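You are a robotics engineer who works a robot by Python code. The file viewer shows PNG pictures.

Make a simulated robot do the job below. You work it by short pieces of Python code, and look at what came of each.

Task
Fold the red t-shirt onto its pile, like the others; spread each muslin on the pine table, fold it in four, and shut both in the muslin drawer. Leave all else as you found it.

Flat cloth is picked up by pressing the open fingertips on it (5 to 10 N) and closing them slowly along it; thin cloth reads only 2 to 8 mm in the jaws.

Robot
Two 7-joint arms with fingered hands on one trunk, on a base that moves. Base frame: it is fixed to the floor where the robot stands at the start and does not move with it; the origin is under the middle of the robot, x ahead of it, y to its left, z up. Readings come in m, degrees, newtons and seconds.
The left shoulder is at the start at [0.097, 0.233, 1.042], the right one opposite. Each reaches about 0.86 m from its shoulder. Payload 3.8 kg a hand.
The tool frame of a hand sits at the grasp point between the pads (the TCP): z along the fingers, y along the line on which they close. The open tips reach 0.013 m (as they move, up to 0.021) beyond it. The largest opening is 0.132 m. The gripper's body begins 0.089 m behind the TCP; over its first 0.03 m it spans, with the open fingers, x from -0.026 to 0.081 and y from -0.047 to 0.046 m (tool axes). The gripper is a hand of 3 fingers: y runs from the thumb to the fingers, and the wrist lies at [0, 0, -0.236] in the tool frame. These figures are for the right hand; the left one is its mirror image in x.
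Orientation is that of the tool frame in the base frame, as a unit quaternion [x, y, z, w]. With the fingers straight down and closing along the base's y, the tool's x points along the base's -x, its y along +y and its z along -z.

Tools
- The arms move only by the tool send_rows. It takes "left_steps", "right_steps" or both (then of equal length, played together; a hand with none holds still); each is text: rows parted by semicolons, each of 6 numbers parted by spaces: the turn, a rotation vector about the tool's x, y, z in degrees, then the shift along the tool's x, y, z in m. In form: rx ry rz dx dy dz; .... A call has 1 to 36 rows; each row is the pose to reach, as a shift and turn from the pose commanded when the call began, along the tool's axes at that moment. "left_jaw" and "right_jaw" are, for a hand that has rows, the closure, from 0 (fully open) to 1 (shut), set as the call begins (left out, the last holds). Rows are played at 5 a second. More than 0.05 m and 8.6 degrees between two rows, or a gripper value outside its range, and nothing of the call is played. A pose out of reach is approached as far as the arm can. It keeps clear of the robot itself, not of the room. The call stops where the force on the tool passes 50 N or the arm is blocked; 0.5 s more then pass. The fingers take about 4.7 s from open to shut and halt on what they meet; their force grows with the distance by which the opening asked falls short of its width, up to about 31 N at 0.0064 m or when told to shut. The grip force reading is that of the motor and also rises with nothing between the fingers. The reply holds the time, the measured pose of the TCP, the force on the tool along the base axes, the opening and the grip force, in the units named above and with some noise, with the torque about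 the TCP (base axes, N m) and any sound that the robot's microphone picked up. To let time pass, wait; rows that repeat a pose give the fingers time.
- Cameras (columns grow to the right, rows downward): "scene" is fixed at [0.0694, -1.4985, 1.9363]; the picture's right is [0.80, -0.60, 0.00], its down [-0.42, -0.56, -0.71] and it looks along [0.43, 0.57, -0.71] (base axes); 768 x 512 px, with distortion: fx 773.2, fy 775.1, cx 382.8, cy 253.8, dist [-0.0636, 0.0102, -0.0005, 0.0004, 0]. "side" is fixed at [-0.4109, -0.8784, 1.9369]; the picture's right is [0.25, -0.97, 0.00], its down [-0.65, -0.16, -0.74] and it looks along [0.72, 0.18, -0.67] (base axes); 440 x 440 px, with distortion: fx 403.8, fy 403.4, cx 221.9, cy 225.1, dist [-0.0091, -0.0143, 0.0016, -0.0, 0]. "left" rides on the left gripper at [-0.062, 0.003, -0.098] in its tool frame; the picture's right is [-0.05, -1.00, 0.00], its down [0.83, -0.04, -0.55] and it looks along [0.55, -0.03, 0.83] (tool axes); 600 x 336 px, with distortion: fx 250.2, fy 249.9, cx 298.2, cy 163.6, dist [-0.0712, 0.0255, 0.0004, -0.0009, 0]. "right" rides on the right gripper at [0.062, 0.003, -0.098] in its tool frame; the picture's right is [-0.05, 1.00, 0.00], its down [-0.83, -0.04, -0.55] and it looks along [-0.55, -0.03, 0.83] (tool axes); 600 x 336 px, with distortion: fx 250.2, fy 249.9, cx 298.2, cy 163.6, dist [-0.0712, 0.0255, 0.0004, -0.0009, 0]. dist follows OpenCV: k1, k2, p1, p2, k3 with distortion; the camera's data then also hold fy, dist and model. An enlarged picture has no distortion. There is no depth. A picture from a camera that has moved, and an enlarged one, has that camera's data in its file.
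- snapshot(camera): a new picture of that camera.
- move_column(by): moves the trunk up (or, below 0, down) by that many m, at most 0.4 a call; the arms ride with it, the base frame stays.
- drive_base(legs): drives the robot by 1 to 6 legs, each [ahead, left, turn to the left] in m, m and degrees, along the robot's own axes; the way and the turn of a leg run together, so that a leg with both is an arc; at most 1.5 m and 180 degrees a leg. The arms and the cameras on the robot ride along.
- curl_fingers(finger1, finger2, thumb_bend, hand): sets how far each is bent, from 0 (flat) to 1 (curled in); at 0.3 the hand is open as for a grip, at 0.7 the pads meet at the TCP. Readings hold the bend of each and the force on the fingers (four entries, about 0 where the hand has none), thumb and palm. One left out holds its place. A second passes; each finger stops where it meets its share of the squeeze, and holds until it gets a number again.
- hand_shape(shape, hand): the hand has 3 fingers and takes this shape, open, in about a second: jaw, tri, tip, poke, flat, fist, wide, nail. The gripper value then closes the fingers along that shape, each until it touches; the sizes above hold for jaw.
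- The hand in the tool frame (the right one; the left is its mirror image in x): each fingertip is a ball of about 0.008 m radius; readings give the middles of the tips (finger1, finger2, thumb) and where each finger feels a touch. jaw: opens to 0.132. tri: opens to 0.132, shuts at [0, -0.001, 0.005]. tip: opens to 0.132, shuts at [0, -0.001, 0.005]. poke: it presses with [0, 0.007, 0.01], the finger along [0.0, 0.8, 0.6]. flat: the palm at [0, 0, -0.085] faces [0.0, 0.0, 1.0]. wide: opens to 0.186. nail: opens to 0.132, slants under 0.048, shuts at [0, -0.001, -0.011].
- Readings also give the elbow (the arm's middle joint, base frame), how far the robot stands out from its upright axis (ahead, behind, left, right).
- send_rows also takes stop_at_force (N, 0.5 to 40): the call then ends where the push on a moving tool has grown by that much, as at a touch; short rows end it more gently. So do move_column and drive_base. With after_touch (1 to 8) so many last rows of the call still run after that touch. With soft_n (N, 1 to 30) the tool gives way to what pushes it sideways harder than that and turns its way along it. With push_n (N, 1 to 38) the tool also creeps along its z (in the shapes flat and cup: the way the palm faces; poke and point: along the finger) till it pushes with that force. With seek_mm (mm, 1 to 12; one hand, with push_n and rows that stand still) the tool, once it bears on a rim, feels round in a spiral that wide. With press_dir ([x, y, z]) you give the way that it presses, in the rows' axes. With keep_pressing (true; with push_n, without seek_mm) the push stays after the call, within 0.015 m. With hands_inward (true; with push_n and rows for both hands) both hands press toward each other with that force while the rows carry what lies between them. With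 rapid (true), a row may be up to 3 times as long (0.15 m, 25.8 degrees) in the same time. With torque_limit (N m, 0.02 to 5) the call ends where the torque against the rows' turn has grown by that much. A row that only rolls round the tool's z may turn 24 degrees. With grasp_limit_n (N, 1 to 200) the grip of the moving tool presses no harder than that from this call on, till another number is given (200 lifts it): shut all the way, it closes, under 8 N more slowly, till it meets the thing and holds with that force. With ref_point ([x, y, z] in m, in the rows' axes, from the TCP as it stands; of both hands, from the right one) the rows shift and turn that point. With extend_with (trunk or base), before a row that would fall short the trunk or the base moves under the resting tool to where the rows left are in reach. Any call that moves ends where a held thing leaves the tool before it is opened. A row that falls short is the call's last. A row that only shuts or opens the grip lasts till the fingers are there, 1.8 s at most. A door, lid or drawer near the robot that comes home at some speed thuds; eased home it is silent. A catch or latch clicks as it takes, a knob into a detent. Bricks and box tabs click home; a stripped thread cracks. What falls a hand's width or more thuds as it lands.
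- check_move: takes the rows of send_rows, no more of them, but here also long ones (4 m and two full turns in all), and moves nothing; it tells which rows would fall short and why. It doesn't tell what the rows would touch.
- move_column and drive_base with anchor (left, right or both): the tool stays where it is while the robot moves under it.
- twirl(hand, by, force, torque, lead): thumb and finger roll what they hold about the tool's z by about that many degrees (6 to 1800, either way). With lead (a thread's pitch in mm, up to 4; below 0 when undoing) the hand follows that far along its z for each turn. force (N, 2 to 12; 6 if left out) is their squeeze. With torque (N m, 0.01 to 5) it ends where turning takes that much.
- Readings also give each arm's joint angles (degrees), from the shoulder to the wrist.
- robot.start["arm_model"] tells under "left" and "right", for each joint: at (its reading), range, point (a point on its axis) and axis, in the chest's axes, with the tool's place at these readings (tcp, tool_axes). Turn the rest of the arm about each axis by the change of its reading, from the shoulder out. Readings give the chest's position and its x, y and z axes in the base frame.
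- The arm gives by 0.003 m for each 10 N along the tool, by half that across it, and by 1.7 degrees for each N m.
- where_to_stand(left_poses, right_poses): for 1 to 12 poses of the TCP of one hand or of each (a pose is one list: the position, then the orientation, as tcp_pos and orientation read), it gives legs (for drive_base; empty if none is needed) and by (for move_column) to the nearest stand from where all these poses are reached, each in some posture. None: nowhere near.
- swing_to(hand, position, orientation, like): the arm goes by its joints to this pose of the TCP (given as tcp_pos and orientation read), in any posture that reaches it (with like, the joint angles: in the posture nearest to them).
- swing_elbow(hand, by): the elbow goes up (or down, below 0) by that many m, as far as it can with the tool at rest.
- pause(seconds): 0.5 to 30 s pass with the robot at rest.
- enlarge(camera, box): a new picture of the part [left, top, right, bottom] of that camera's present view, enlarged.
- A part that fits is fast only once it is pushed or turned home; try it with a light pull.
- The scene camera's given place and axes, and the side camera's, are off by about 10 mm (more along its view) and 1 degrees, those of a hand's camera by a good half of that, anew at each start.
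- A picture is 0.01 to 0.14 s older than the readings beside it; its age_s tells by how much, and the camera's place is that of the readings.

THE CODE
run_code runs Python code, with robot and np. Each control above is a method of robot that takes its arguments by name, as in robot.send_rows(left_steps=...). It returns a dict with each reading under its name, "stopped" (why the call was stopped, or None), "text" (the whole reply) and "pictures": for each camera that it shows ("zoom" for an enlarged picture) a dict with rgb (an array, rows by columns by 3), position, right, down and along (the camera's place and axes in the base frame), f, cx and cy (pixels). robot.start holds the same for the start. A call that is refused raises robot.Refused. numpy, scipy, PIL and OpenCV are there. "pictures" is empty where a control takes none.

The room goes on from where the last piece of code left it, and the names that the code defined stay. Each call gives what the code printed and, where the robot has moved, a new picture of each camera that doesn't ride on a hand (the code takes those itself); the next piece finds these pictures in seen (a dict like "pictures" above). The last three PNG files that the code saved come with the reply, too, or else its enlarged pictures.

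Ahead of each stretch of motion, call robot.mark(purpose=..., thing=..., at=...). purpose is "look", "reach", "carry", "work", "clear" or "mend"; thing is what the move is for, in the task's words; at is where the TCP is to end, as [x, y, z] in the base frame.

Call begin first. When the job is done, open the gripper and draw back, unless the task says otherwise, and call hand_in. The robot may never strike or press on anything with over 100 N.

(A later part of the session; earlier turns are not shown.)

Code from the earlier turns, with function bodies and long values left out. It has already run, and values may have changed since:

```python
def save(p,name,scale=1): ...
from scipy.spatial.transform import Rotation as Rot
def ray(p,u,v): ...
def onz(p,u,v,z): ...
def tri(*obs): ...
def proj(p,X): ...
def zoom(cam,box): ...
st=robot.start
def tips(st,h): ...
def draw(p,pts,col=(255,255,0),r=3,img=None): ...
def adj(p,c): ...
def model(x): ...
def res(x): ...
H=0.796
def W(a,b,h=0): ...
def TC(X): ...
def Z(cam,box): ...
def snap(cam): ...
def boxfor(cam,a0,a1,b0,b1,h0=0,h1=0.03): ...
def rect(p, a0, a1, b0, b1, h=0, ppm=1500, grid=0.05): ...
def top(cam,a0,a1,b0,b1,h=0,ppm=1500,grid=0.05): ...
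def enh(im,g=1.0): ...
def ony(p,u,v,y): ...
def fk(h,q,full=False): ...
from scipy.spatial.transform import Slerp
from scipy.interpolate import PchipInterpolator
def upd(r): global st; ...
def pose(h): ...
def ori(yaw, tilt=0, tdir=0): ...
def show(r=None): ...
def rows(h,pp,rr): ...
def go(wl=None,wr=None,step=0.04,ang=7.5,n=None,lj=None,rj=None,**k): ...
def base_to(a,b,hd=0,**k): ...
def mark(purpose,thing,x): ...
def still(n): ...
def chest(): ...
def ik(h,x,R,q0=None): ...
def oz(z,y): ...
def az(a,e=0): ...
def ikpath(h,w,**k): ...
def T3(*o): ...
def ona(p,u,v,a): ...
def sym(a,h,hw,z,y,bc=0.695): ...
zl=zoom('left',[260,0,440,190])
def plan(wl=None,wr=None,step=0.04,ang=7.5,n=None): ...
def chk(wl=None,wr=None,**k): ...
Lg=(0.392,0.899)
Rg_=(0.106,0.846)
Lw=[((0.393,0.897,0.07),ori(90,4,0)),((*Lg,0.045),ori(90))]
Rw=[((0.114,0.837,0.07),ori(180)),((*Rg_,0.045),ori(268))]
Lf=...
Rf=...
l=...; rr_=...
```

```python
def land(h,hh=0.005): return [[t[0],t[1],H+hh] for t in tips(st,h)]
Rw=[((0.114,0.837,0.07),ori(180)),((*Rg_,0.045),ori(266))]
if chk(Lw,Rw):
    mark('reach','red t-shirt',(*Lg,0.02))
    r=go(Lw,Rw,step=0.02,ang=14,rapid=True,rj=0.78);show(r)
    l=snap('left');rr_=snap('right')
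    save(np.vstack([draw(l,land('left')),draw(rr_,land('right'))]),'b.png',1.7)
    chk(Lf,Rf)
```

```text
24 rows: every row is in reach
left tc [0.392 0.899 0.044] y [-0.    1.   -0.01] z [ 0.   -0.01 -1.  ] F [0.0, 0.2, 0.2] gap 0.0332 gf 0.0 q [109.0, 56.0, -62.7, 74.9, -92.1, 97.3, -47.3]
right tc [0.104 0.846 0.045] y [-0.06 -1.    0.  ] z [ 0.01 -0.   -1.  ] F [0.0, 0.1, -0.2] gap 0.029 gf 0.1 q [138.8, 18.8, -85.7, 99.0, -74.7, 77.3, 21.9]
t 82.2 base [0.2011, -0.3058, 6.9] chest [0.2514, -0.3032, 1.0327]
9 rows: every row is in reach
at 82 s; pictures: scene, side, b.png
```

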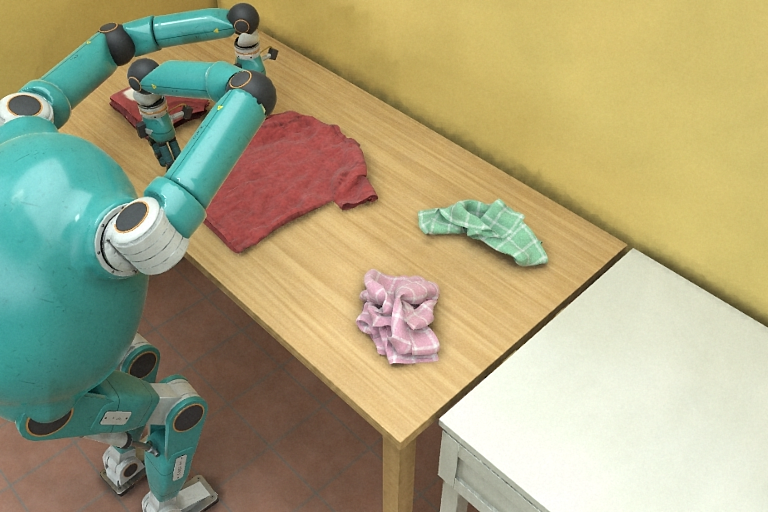

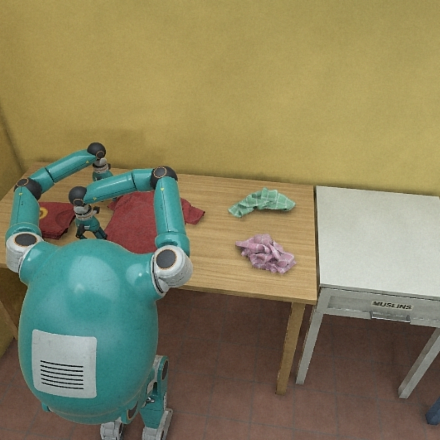

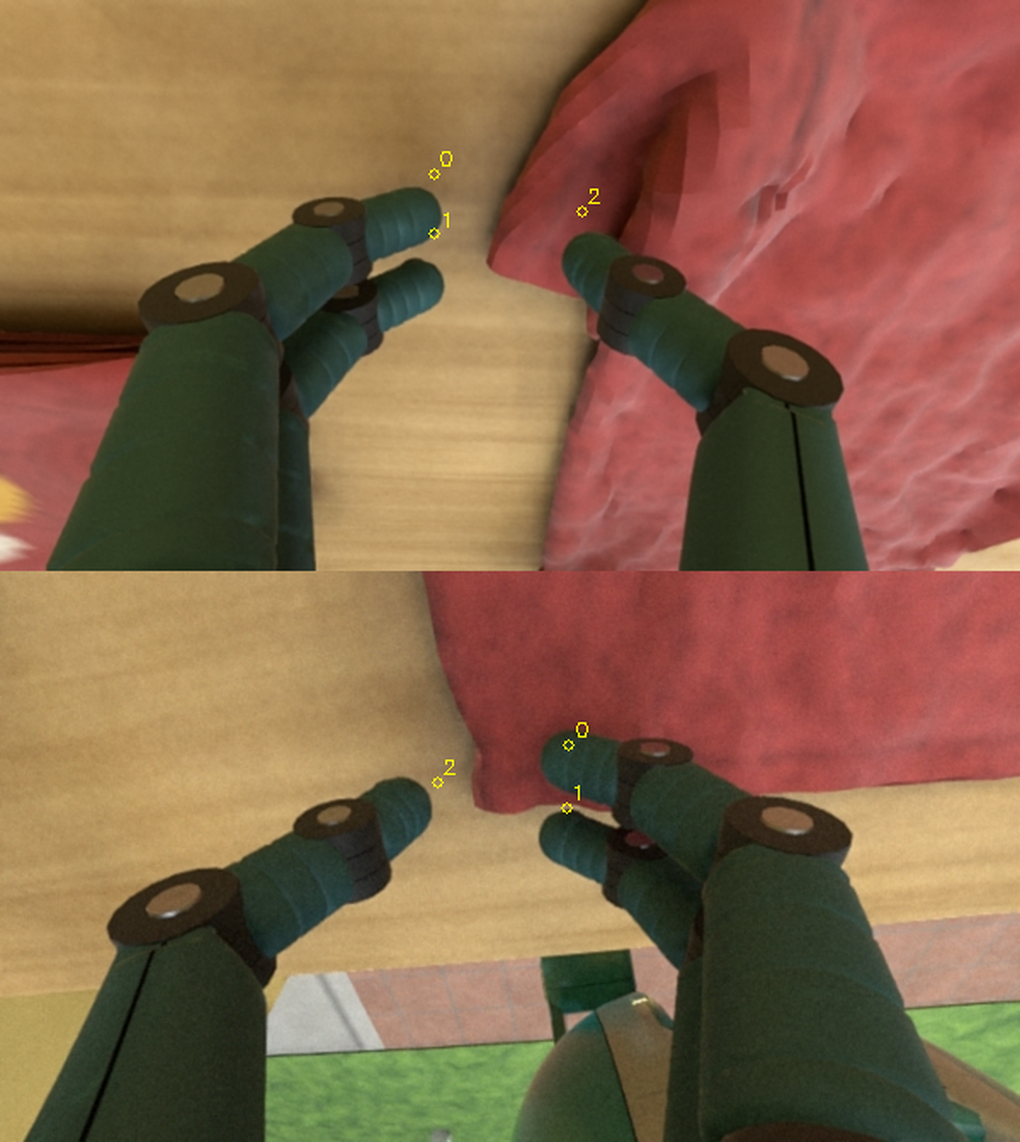

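```python
r=go([((0.390,0.897,0.026),ori(90))],[((0.113,0.851,0.026),ori(268))],step=0.008)
r=upd(robot.send_rows(left_steps=still(6),right_steps=still(6),push_n=6));show(r);print(st['left_finger forces'],st['right_finger forces'])
l0=snap('left');r0=snap('right')
save(np.vstack([l0['rgb'],r0['rgb']]),'b.png',1.7)
```

```text
left tc [0.39  0.896 0.016] y [ 0.    1.   -0.01] z [-0.   -0.01 -1.  ] F [-0.2, 0.5, 6.3] gap 0.0334 gf 0.0 q [106.4, 55.3, -63.4, 75.5, -93.4, 94.7, -46.9]
right tc [0.113 0.851 0.017] y [-0.04 -1.   -0.  ] z [-0.  0. -1.] F [0.7, -0.7, 7.3] gap 0.0288 gf 0.0 q [135.9, 17.3, -87.8, 96.7, -77.3, 75.6, 19.2]
t 85.0 base [0.2011, -0.3058, 6.9] chest [0.2509, -0.3036, 1.0327]
[0.1, 0.9, 0.0, 0.0, 0.0, 0.0] [0.0, 0.0, 0.0, 0.0, 0.0, 0.1]
at 85 s; pictures: scene, side, b.png
```

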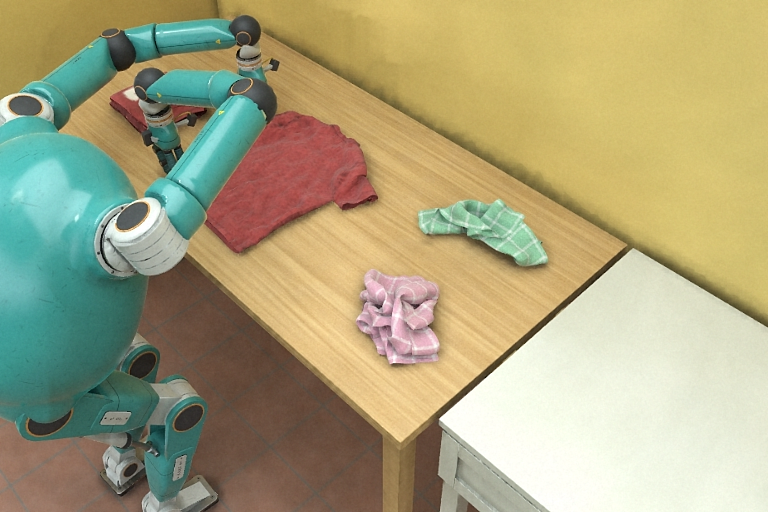

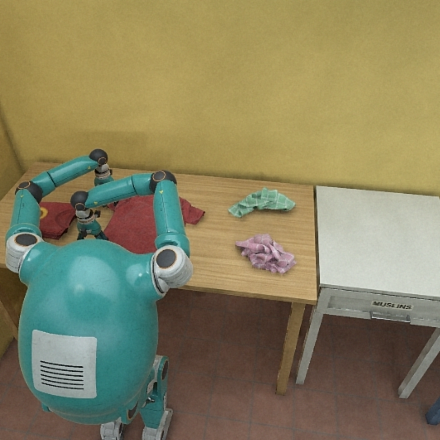

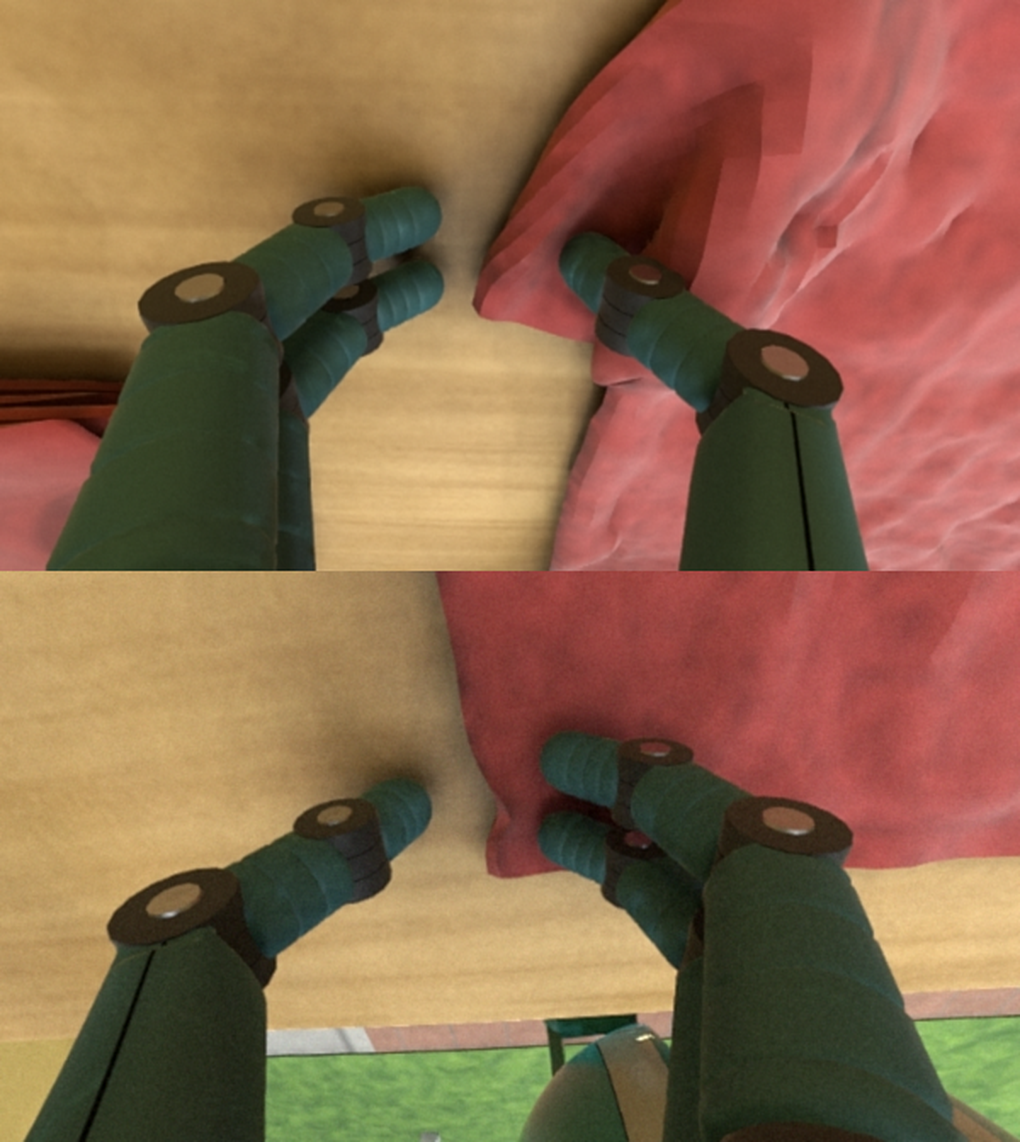

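```python
r=upd(robot.send_rows(left_steps=still(7),right_steps=still(7),push_n=6,left_jaw=1,right_jaw=1));show(r);print(st['left_fingertips'],st['right_fingertips'])
def both(name='b.png',s=1.7):
    global l,rr_
    l=snap('left');rr_=snap('right');save(np.vstack([l['rgb'],rr_['rgb']]),name,s)
both()
```

```text
left tc [0.39  0.896 0.016] y [ 0.    1.   -0.01] z [-0.   -0.01 -1.  ] F [-0.1, -0.9, 5.3] gap 0.0 gf 30.9 q [106.5, 55.2, -63.4, 75.6, -93.4, 94.8, -46.8]
right tc [0.114 0.851 0.016] y [-0.04 -1.   -0.01] z [-0.    0.01 -1.  ] F [0.6, -0.9, 5.9] gap 0.0 gf 31.4 q [135.7, 17.4, -87.7, 96.9, -77.4, 75.4, 19.2]
t 88.5 base [0.2011, -0.3058, 6.9] chest [0.2511, -0.3036, 1.0326]
[[-0.0123, 0.002, 0.0048], [0.0123, 0.0021, 0.0062], [-0.0006, -0.0092, 0.004]] [[0.0122, 0.0021, 0.0031], [-0.0125, 0.0054, 0.0048], [-0.0005, -0.0044, 0.0036]]
at 89 s; pictures: scene, side, b.png
```

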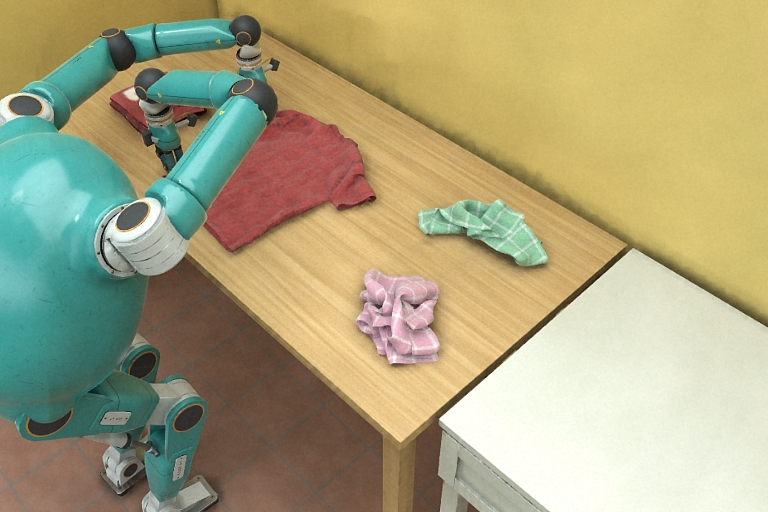

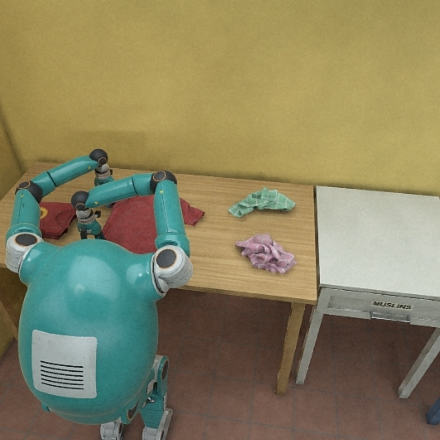

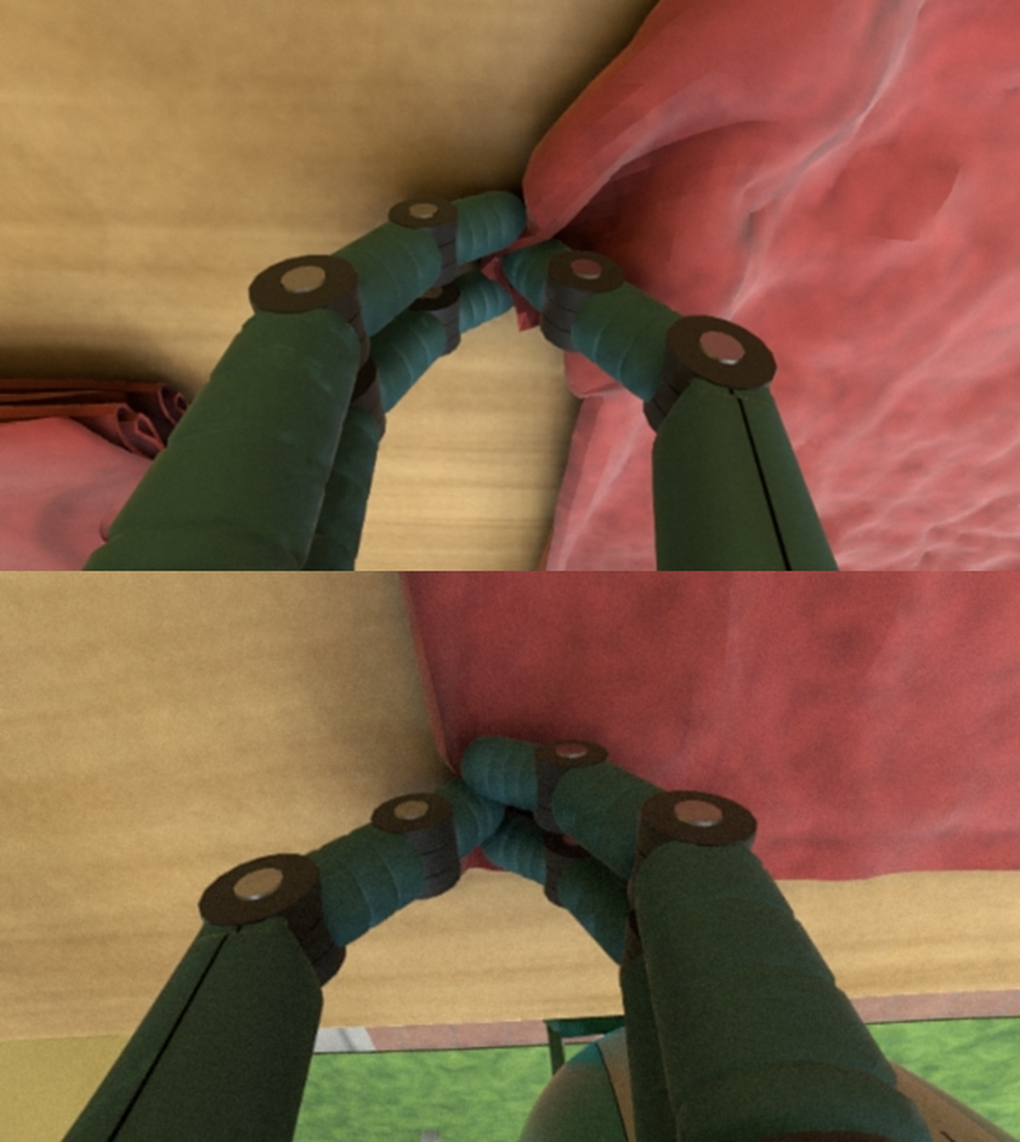

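```python
mark('work','red t-shirt',(0.40,0.69,0.035))
r=go([((0.397,0.905,0.055),None)],[((0.113,0.848,0.038),None)],step=0.012);show(r)
both()
save(enh(top('scene',0.05,0.58,0.42,0.98,0.006,1700)),'a.png')
```

```text
left tc [0.397 0.906 0.051] y [-0.  1. -0.] z [-0. -0. -1.] F [-0.1, 0.1, -0.1] gap 0.0 gf 31.3 q [109.8, 55.8, -62.6, 72.7, -92.1, 98.4, -49.1]
right tc [0.114 0.848 0.036] y [-0.04 -1.   -0.01] z [-0.    0.01 -1.  ] F [0.0, -0.6, -0.3] gap 0.0 gf 30.9 q [137.2, 18.7, -86.1, 97.5, -75.7, 77.1, 19.0]
t 89.8 base [0.2011, -0.3058, 6.9] chest [0.2515, -0.3032, 1.0327]
at 90 s; pictures: scene, side, b.png, a.png
```

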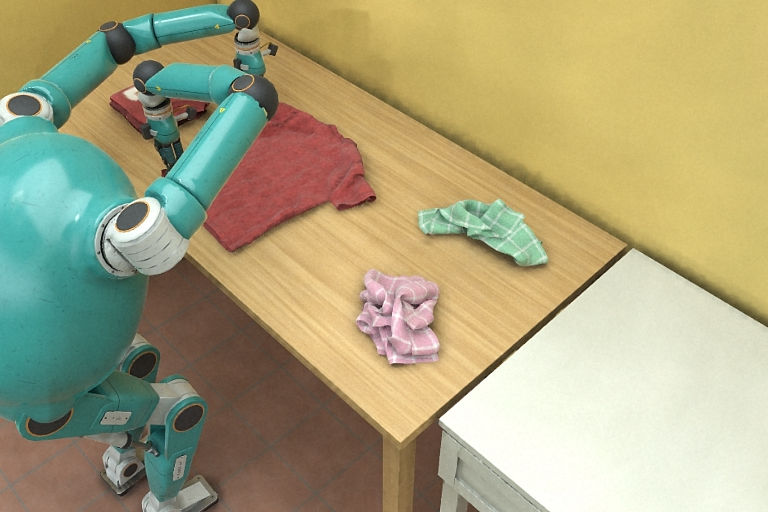

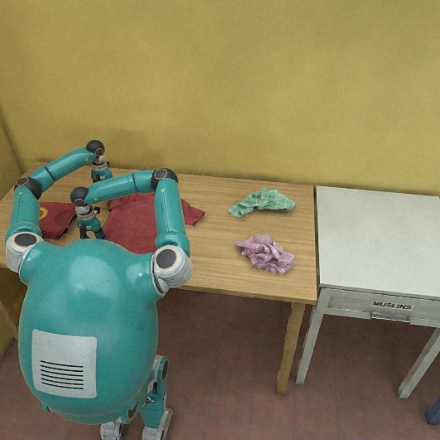

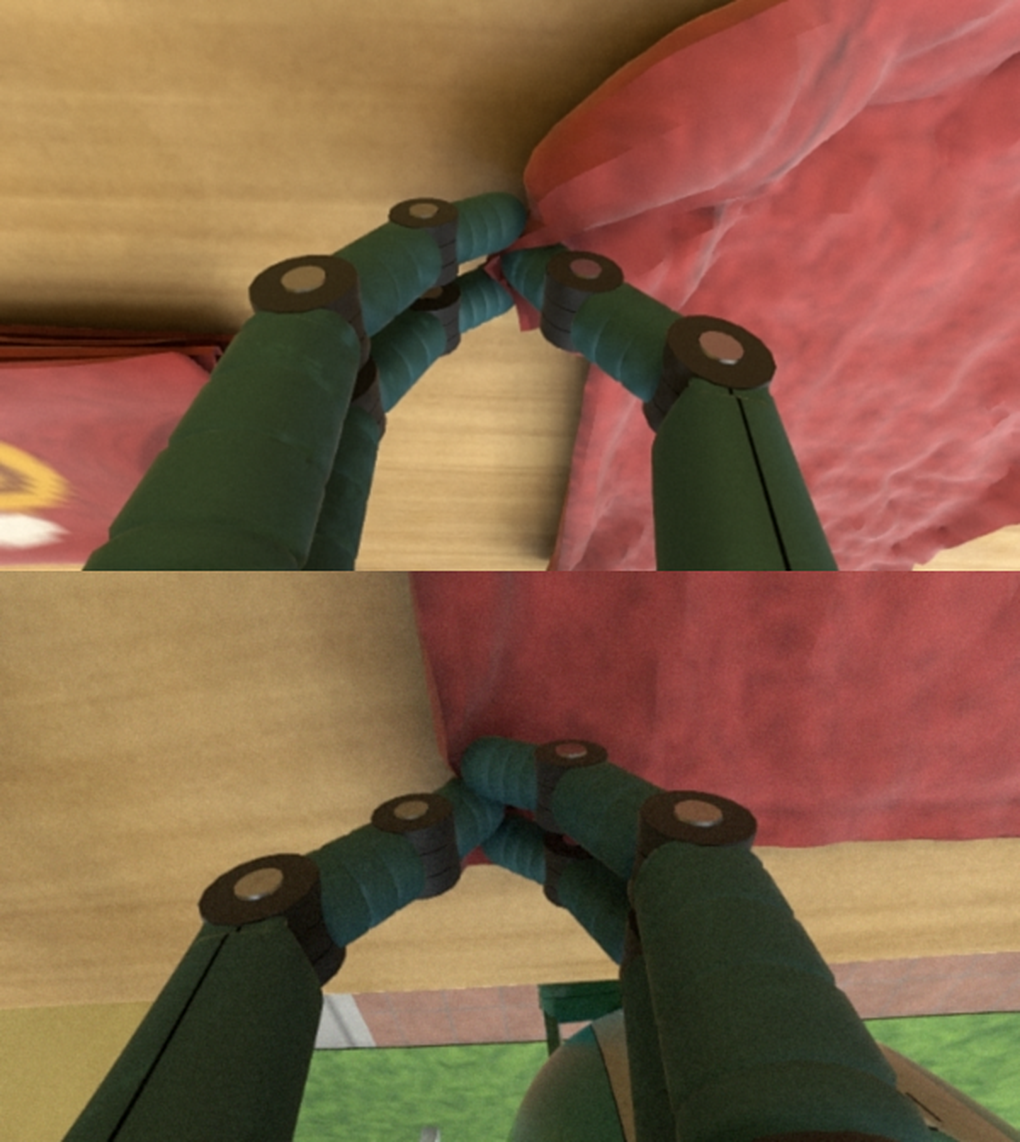

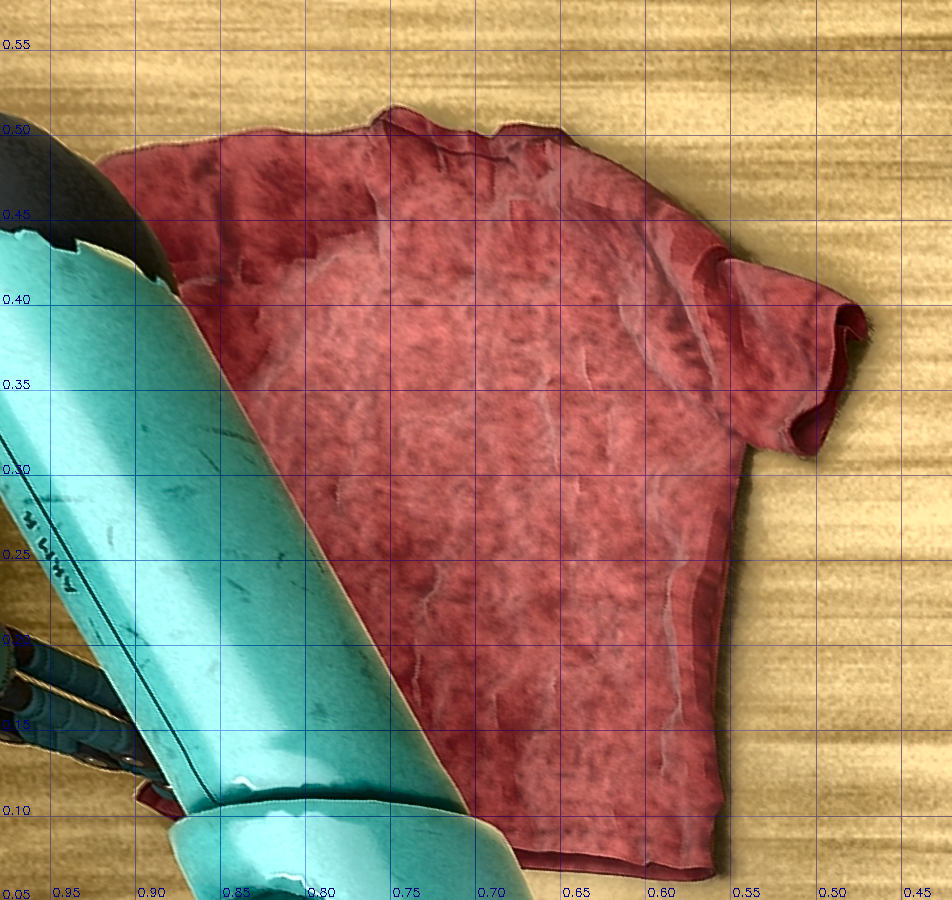

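```python
Lf=[((0.40,0.875,0.10),None),((0.40,0.795,0.13),ori(90,8,80)),((0.40,0.72,0.098),ori(90,15,85)),((0.398,0.678,0.038),ori(90,20,85))]
Rf=[((0.113,0.832,0.056),ori(268,4,90)),((0.113,0.797,0.064),ori(270,13,90)),((0.113,0.768,0.05),ori(270,22,90)),((0.113,0.752,0.032),ori(270,28,90))]
if chk(Lf,Rf):
    r=go(Lf,Rf,step=0.018,ang=4);show(r)
    both()
    save(enh(top('scene',0.05,0.58,0.42,0.98,0.006,1700)),'a.png')
    save(enh(top('side',0.05,0.58,0.42,0.98,0.006,1700)),'c.png')
```

```text
8 rows: every row is in reach
left tc [0.397 0.678 0.037] y [-0.01  0.94  0.35] z [ 0.03  0.35 -0.94] F [-0.1, 0.8, 0.0] gap 0.0 gf 30.2 q [127.7, 2.7, -83.0, 18.1, -97.4, 101.4, -49.8]
right tc [0.112 0.752 0.033] y [-0.   -0.88 -0.47] z [-0.    0.47 -0.88] F [-0.4, -0.1, -0.1] gap 0.0 gf 30.8 q [120.4, 53.0, -82.5, 133.4, -97.6, 54.4, 21.2]
t 93.7 base [0.2011, -0.3058, 6.9] chest [0.251, -0.3031, 1.0353]
at 94 s; pictures: scene, side, b.png, a.png, c.png
```

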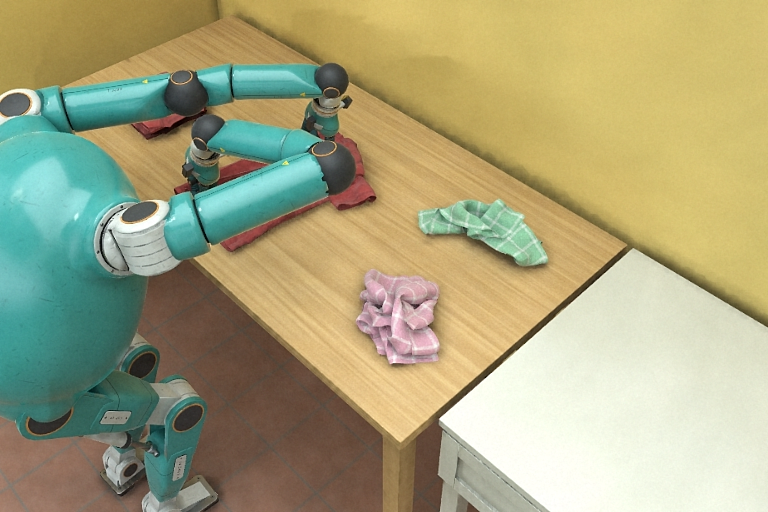

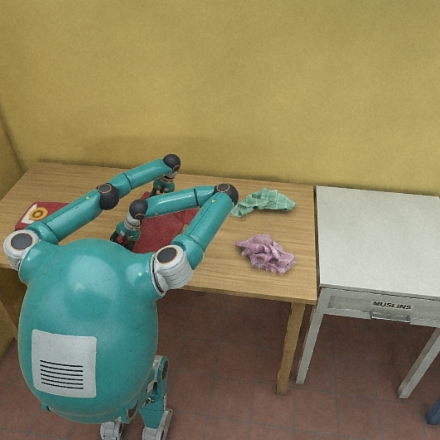

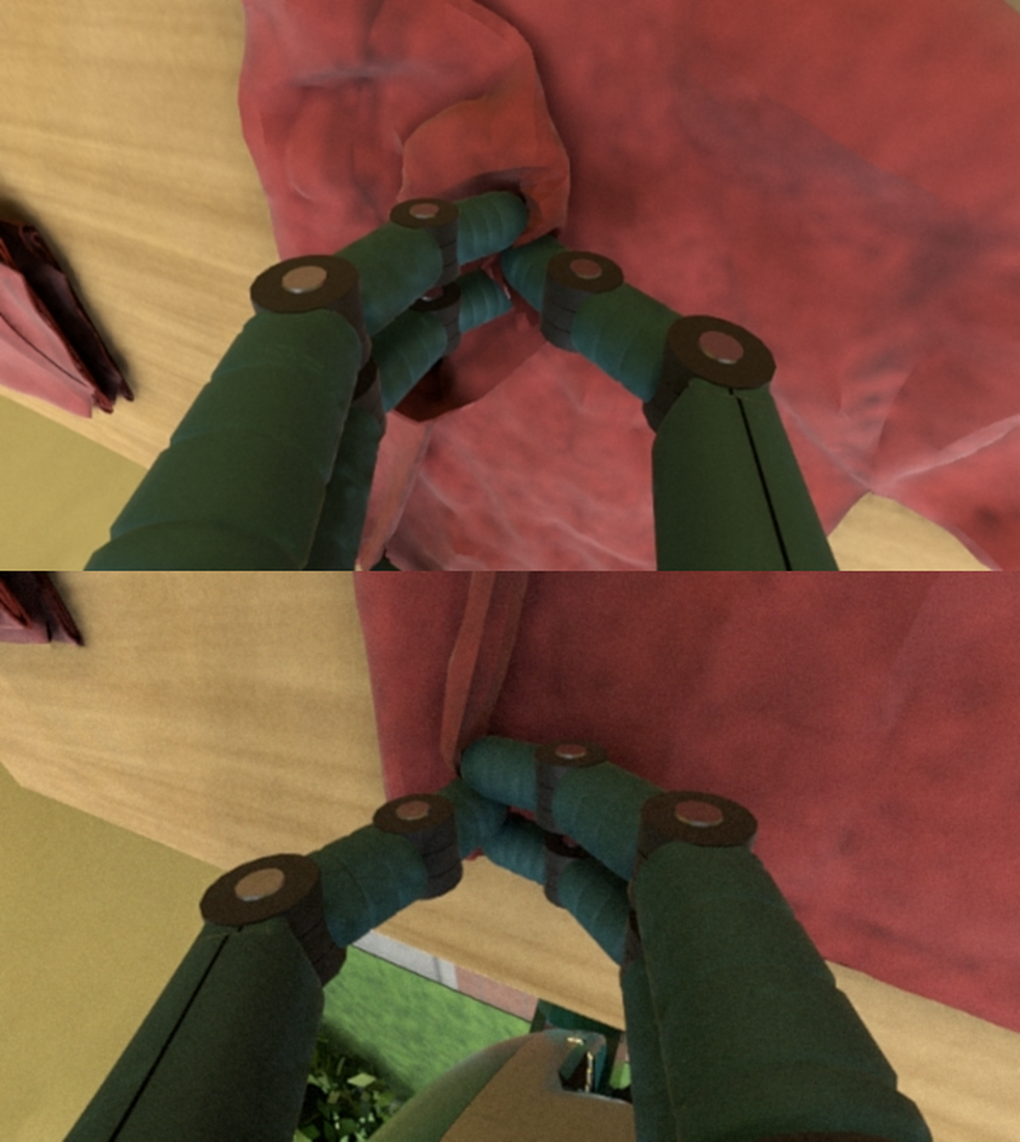

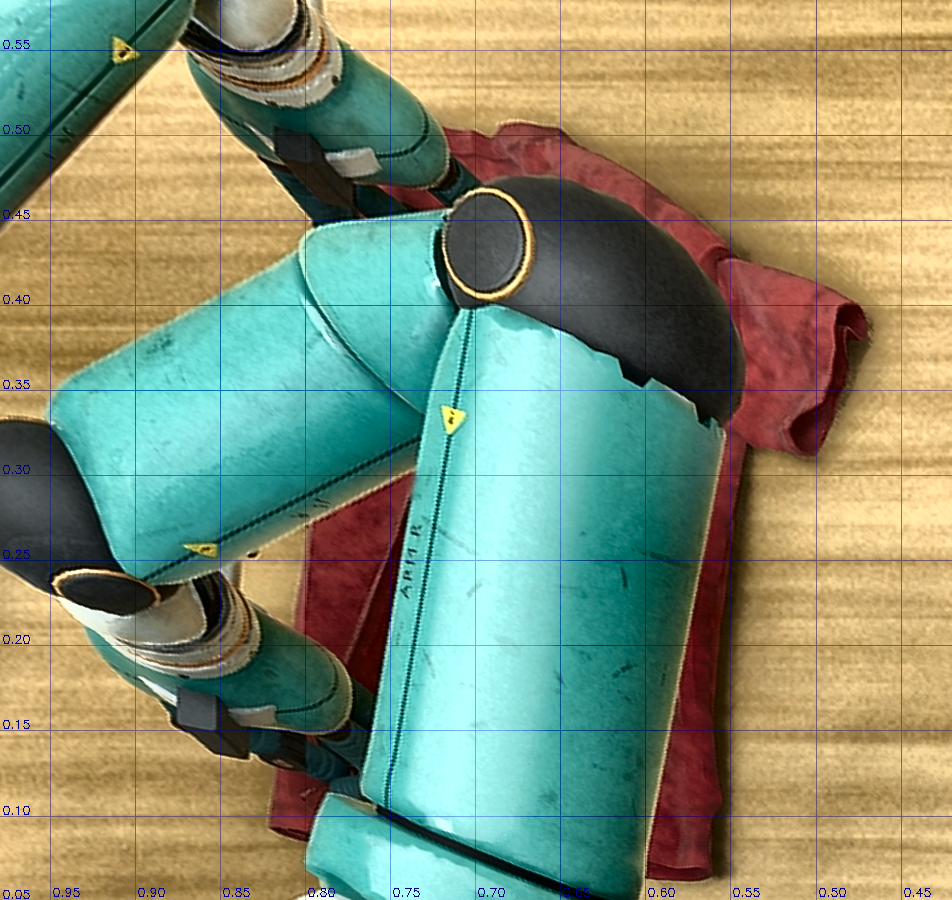

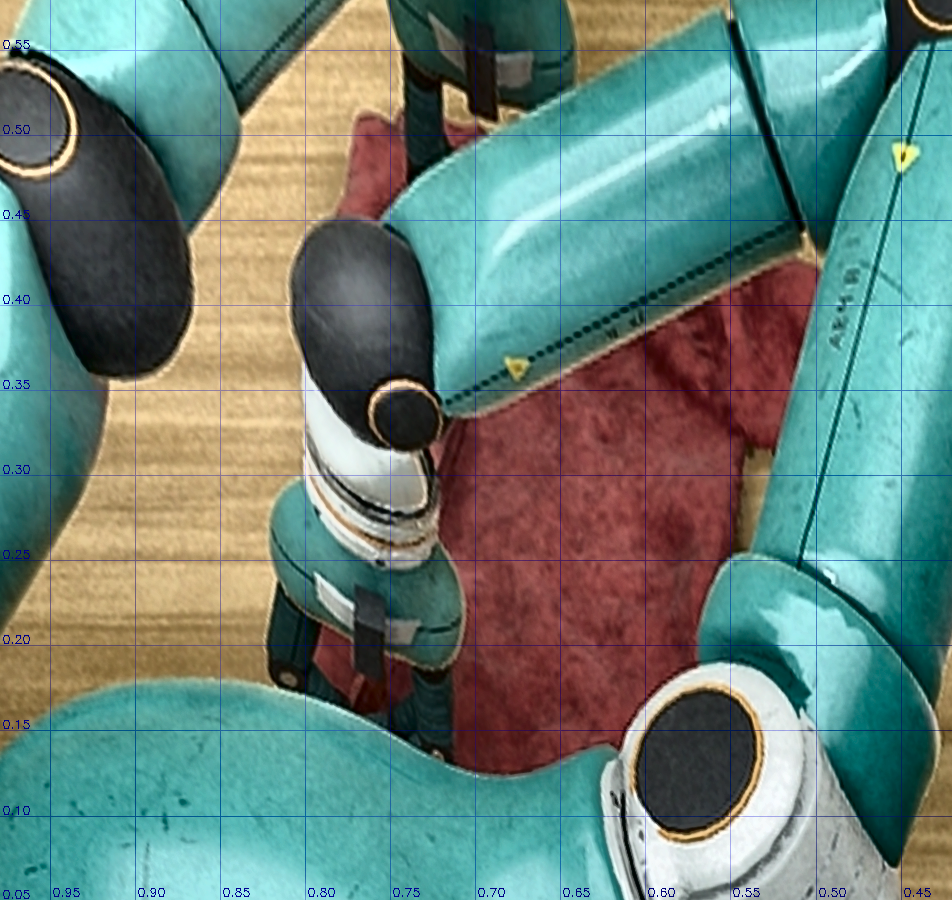

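```python
save(np.hstack([enh(rect(l,0.25,0.52,0.60,0.86,0.012,2200,0.02)),enh(rect(rr_,0.0,0.27,0.62,0.88,0.012,2200,0.02))]),'b.png')
zs=Z('side',[125,175,185,235]);save(enh(zs['rgb']),'a.png',2)
```

```text
at 94 s; pictures: b.png, a.png
```

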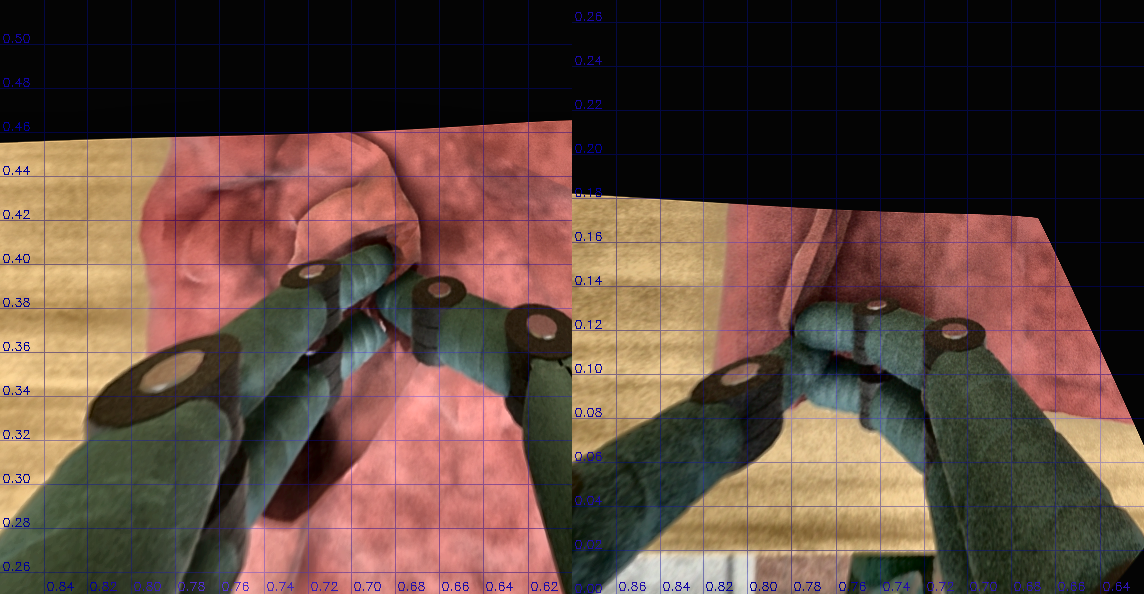

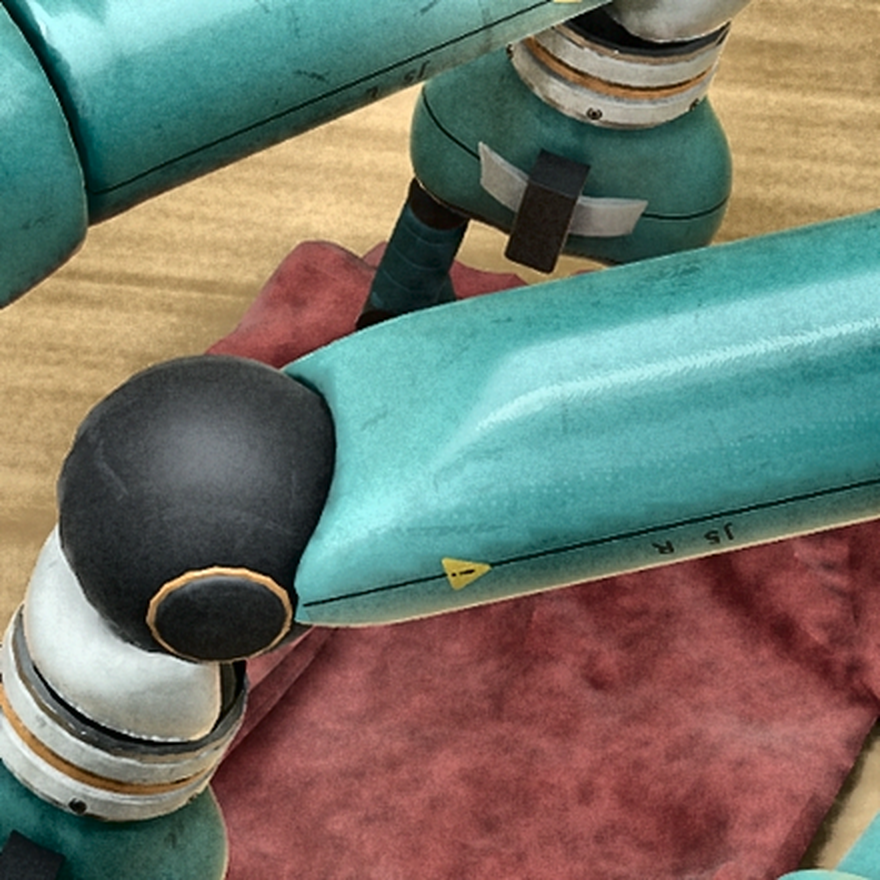

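```python
r=go([((0.40,0.688,0.032),None)],[((0.111,0.738,0.03),None)],step=0.006)
mark('clear','red t-shirt',(0.39,0.66,0.09))
r=upd(robot.send_rows(left_steps=still(4),right_steps=still(4),left_jaw=0.8,right_jaw=0.8))
r=go([((0.395,0.675,0.06),None),((0.38,0.66,0.10),ori(90,8,30))],[((0.111,0.715,0.055),None),((0.115,0.68,0.10),ori(270,18,90))],step=0.02);show(r)
both()
save(enh(top('scene',0.05,0.58,0.42,0.98,0.006,1700)),'a.png')
save(enh(top('side',0.05,0.58,0.42,0.98,0.006,1700)),'c.png')
```

```text
left tc [0.38 0.66 0.1 ] y [-0.    1.    0.07] z [ 0.13  0.06 -0.99] F [-0.2, 0.3, 0.0] gap 0.026 gf 0.1 q [128.8, 25.6, -73.3, 59.0, -92.1, 96.8, -29.7]
right tc [0.115 0.68  0.1  ] y [ 0.01 -0.95 -0.31] z [-0.    0.31 -0.95] F [-0.7, 0.2, -0.1] gap 0.0275 gf 0.2 q [131.6, 64.1, -77.3, 134.6, -74.2, 66.6, 10.0]
t 98.5 base [0.2011, -0.3058, 6.9] chest [0.2518, -0.3032, 1.0298]
at 98 s; pictures: scene, side, b.png, a.png, c.png
```

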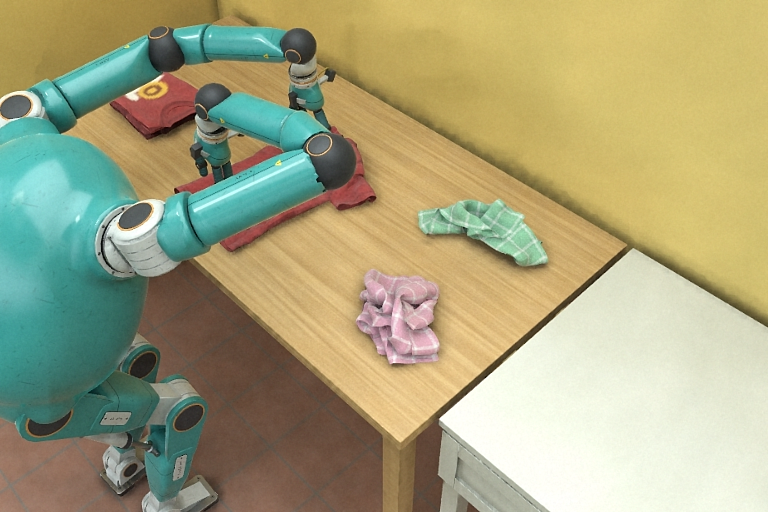

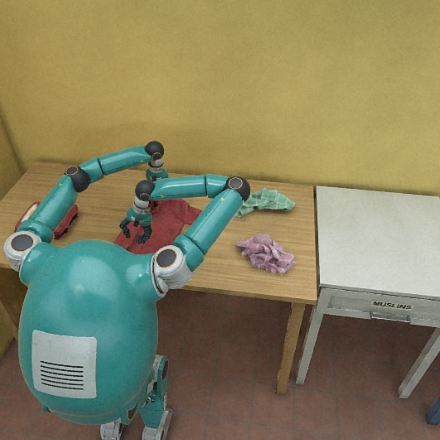

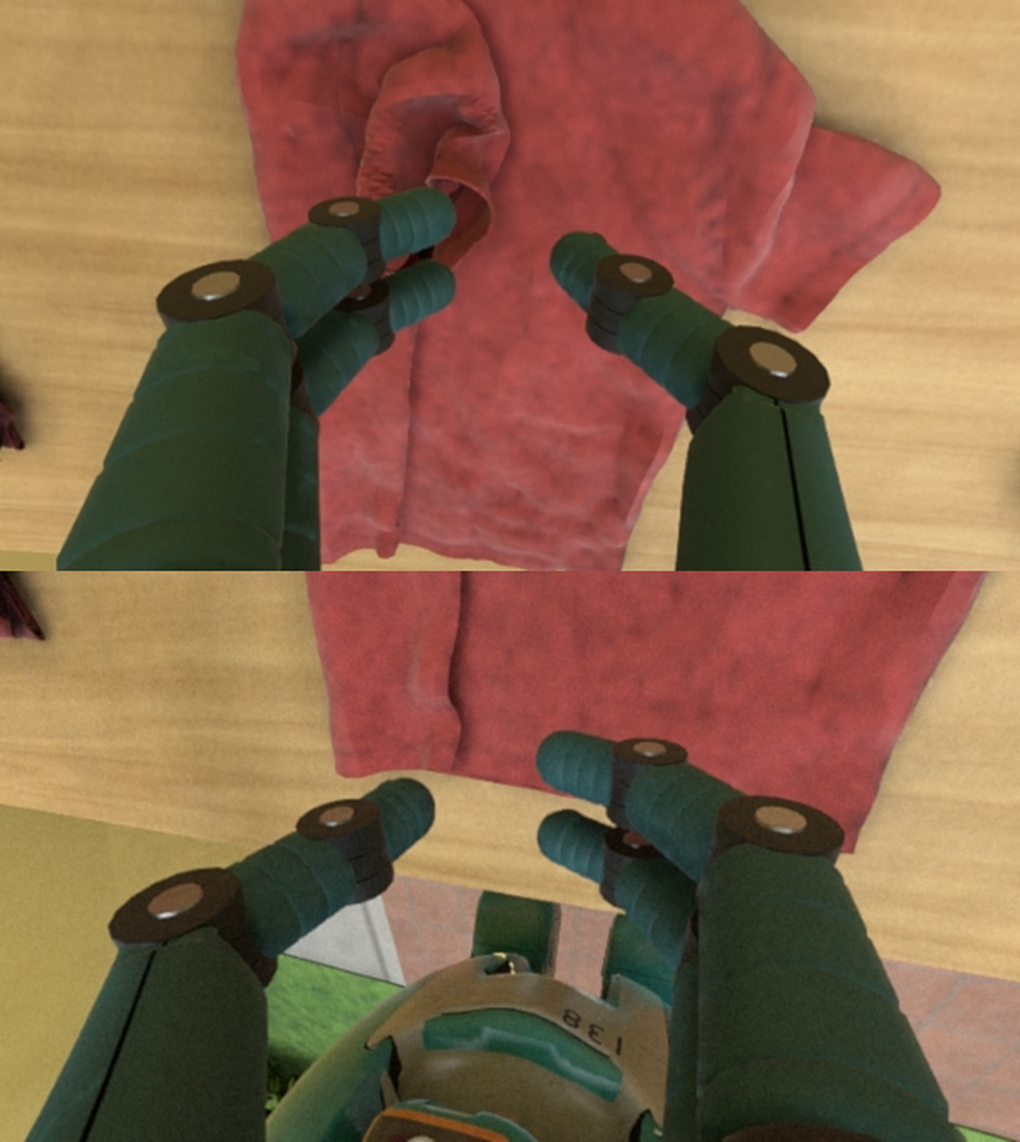

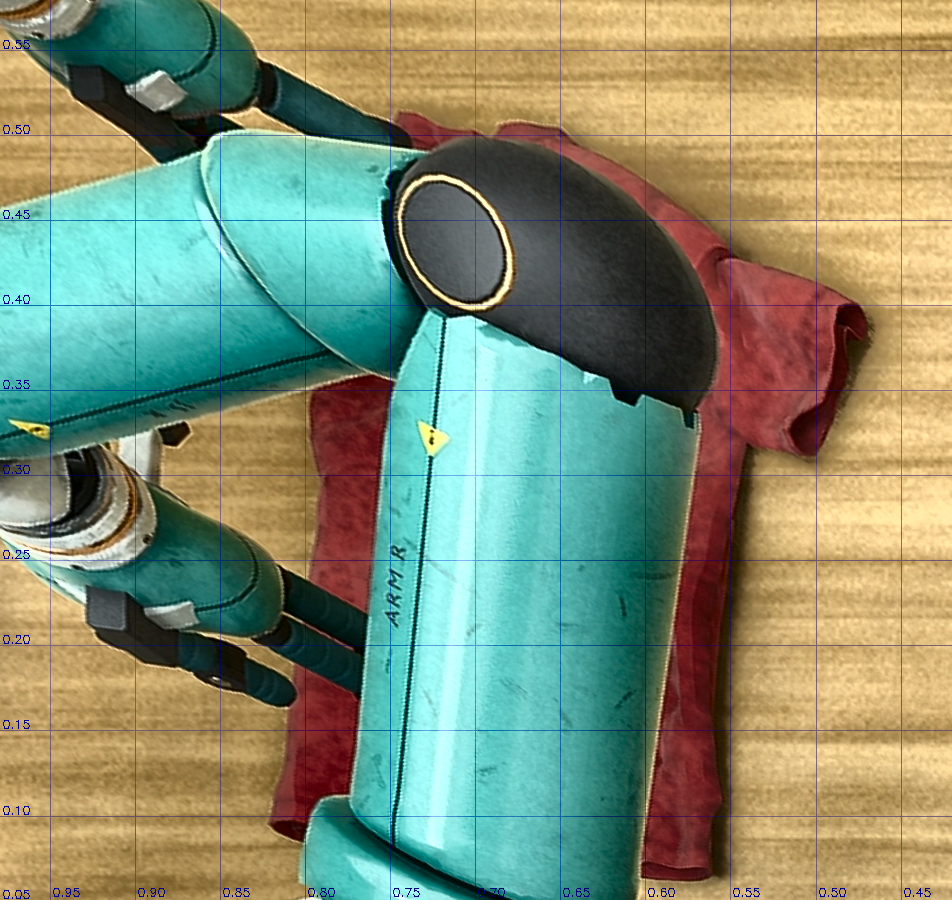

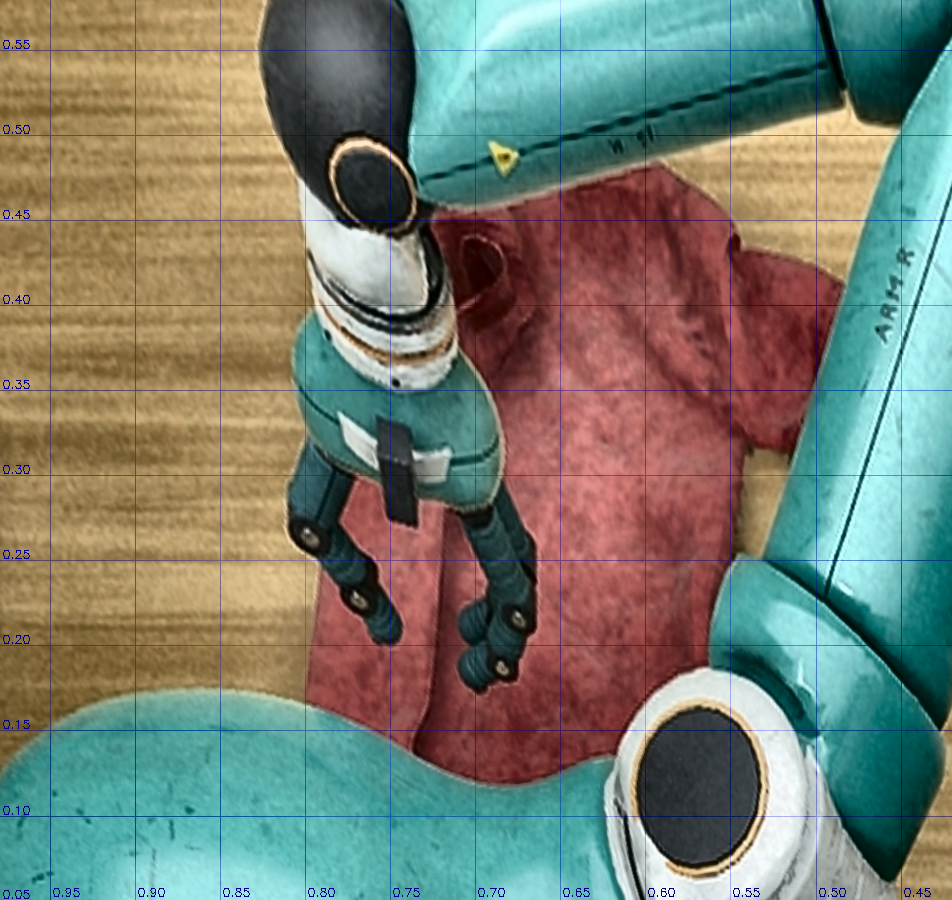

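```python
Lw=[((0.31,0.72,0.12),ori(90,8,-30)),((0.17,0.68,0.11),ori(90,8,-80)),((0.105,0.563,0.05),ori(90))]
Rw=[((0.16,0.54,0.12),ori(265,10,60)),((0.29,0.48,0.10),ori(258,3,0)),((0.362,0.488,0.05),ori(254))]
if chk(Lw,Rw):
    mark('reach','red t-shirt',(0.362,0.488,0.016))
    r=go(Lw,Rw,step=0.028,ang=6,lj=0.78,rj=0.75);show(r)
    l=snap('left');rr_=snap('right')
    save(np.vstack([draw(l,land('left',0.008)),draw(rr_,land('right',0.008))]),'b.png',1.7)
    save(enh(top('scene',0.05,0.58,0.42,0.98,0.008,1700)),'a.png')
```

```text
12 rows: every row is in reach
left tc [0.105 0.562 0.052] y [0. 1. 0.] z [-0.01  0.   -1.  ] F [-0.2, 0.5, 0.1] gap 0.0284 gf 0.0 q [127.2, 18.0, -72.8, 100.4, -83.5, 91.4, 19.5]
right tc [0.361 0.487 0.05 ] y [-0.27 -0.96  0.  ] z [ 0. -0. -1.] F [0.0, 0.0, 0.2] gap 0.0332 gf 0.0 q [122.6, 66.0, -86.7, 86.4, -78.1, 85.3, -27.1]
t 102.2 base [0.2011, -0.3058, 6.9] chest [0.2515, -0.3029, 1.0322]
at 102 s; pictures: scene, side, b.png, a.png
```

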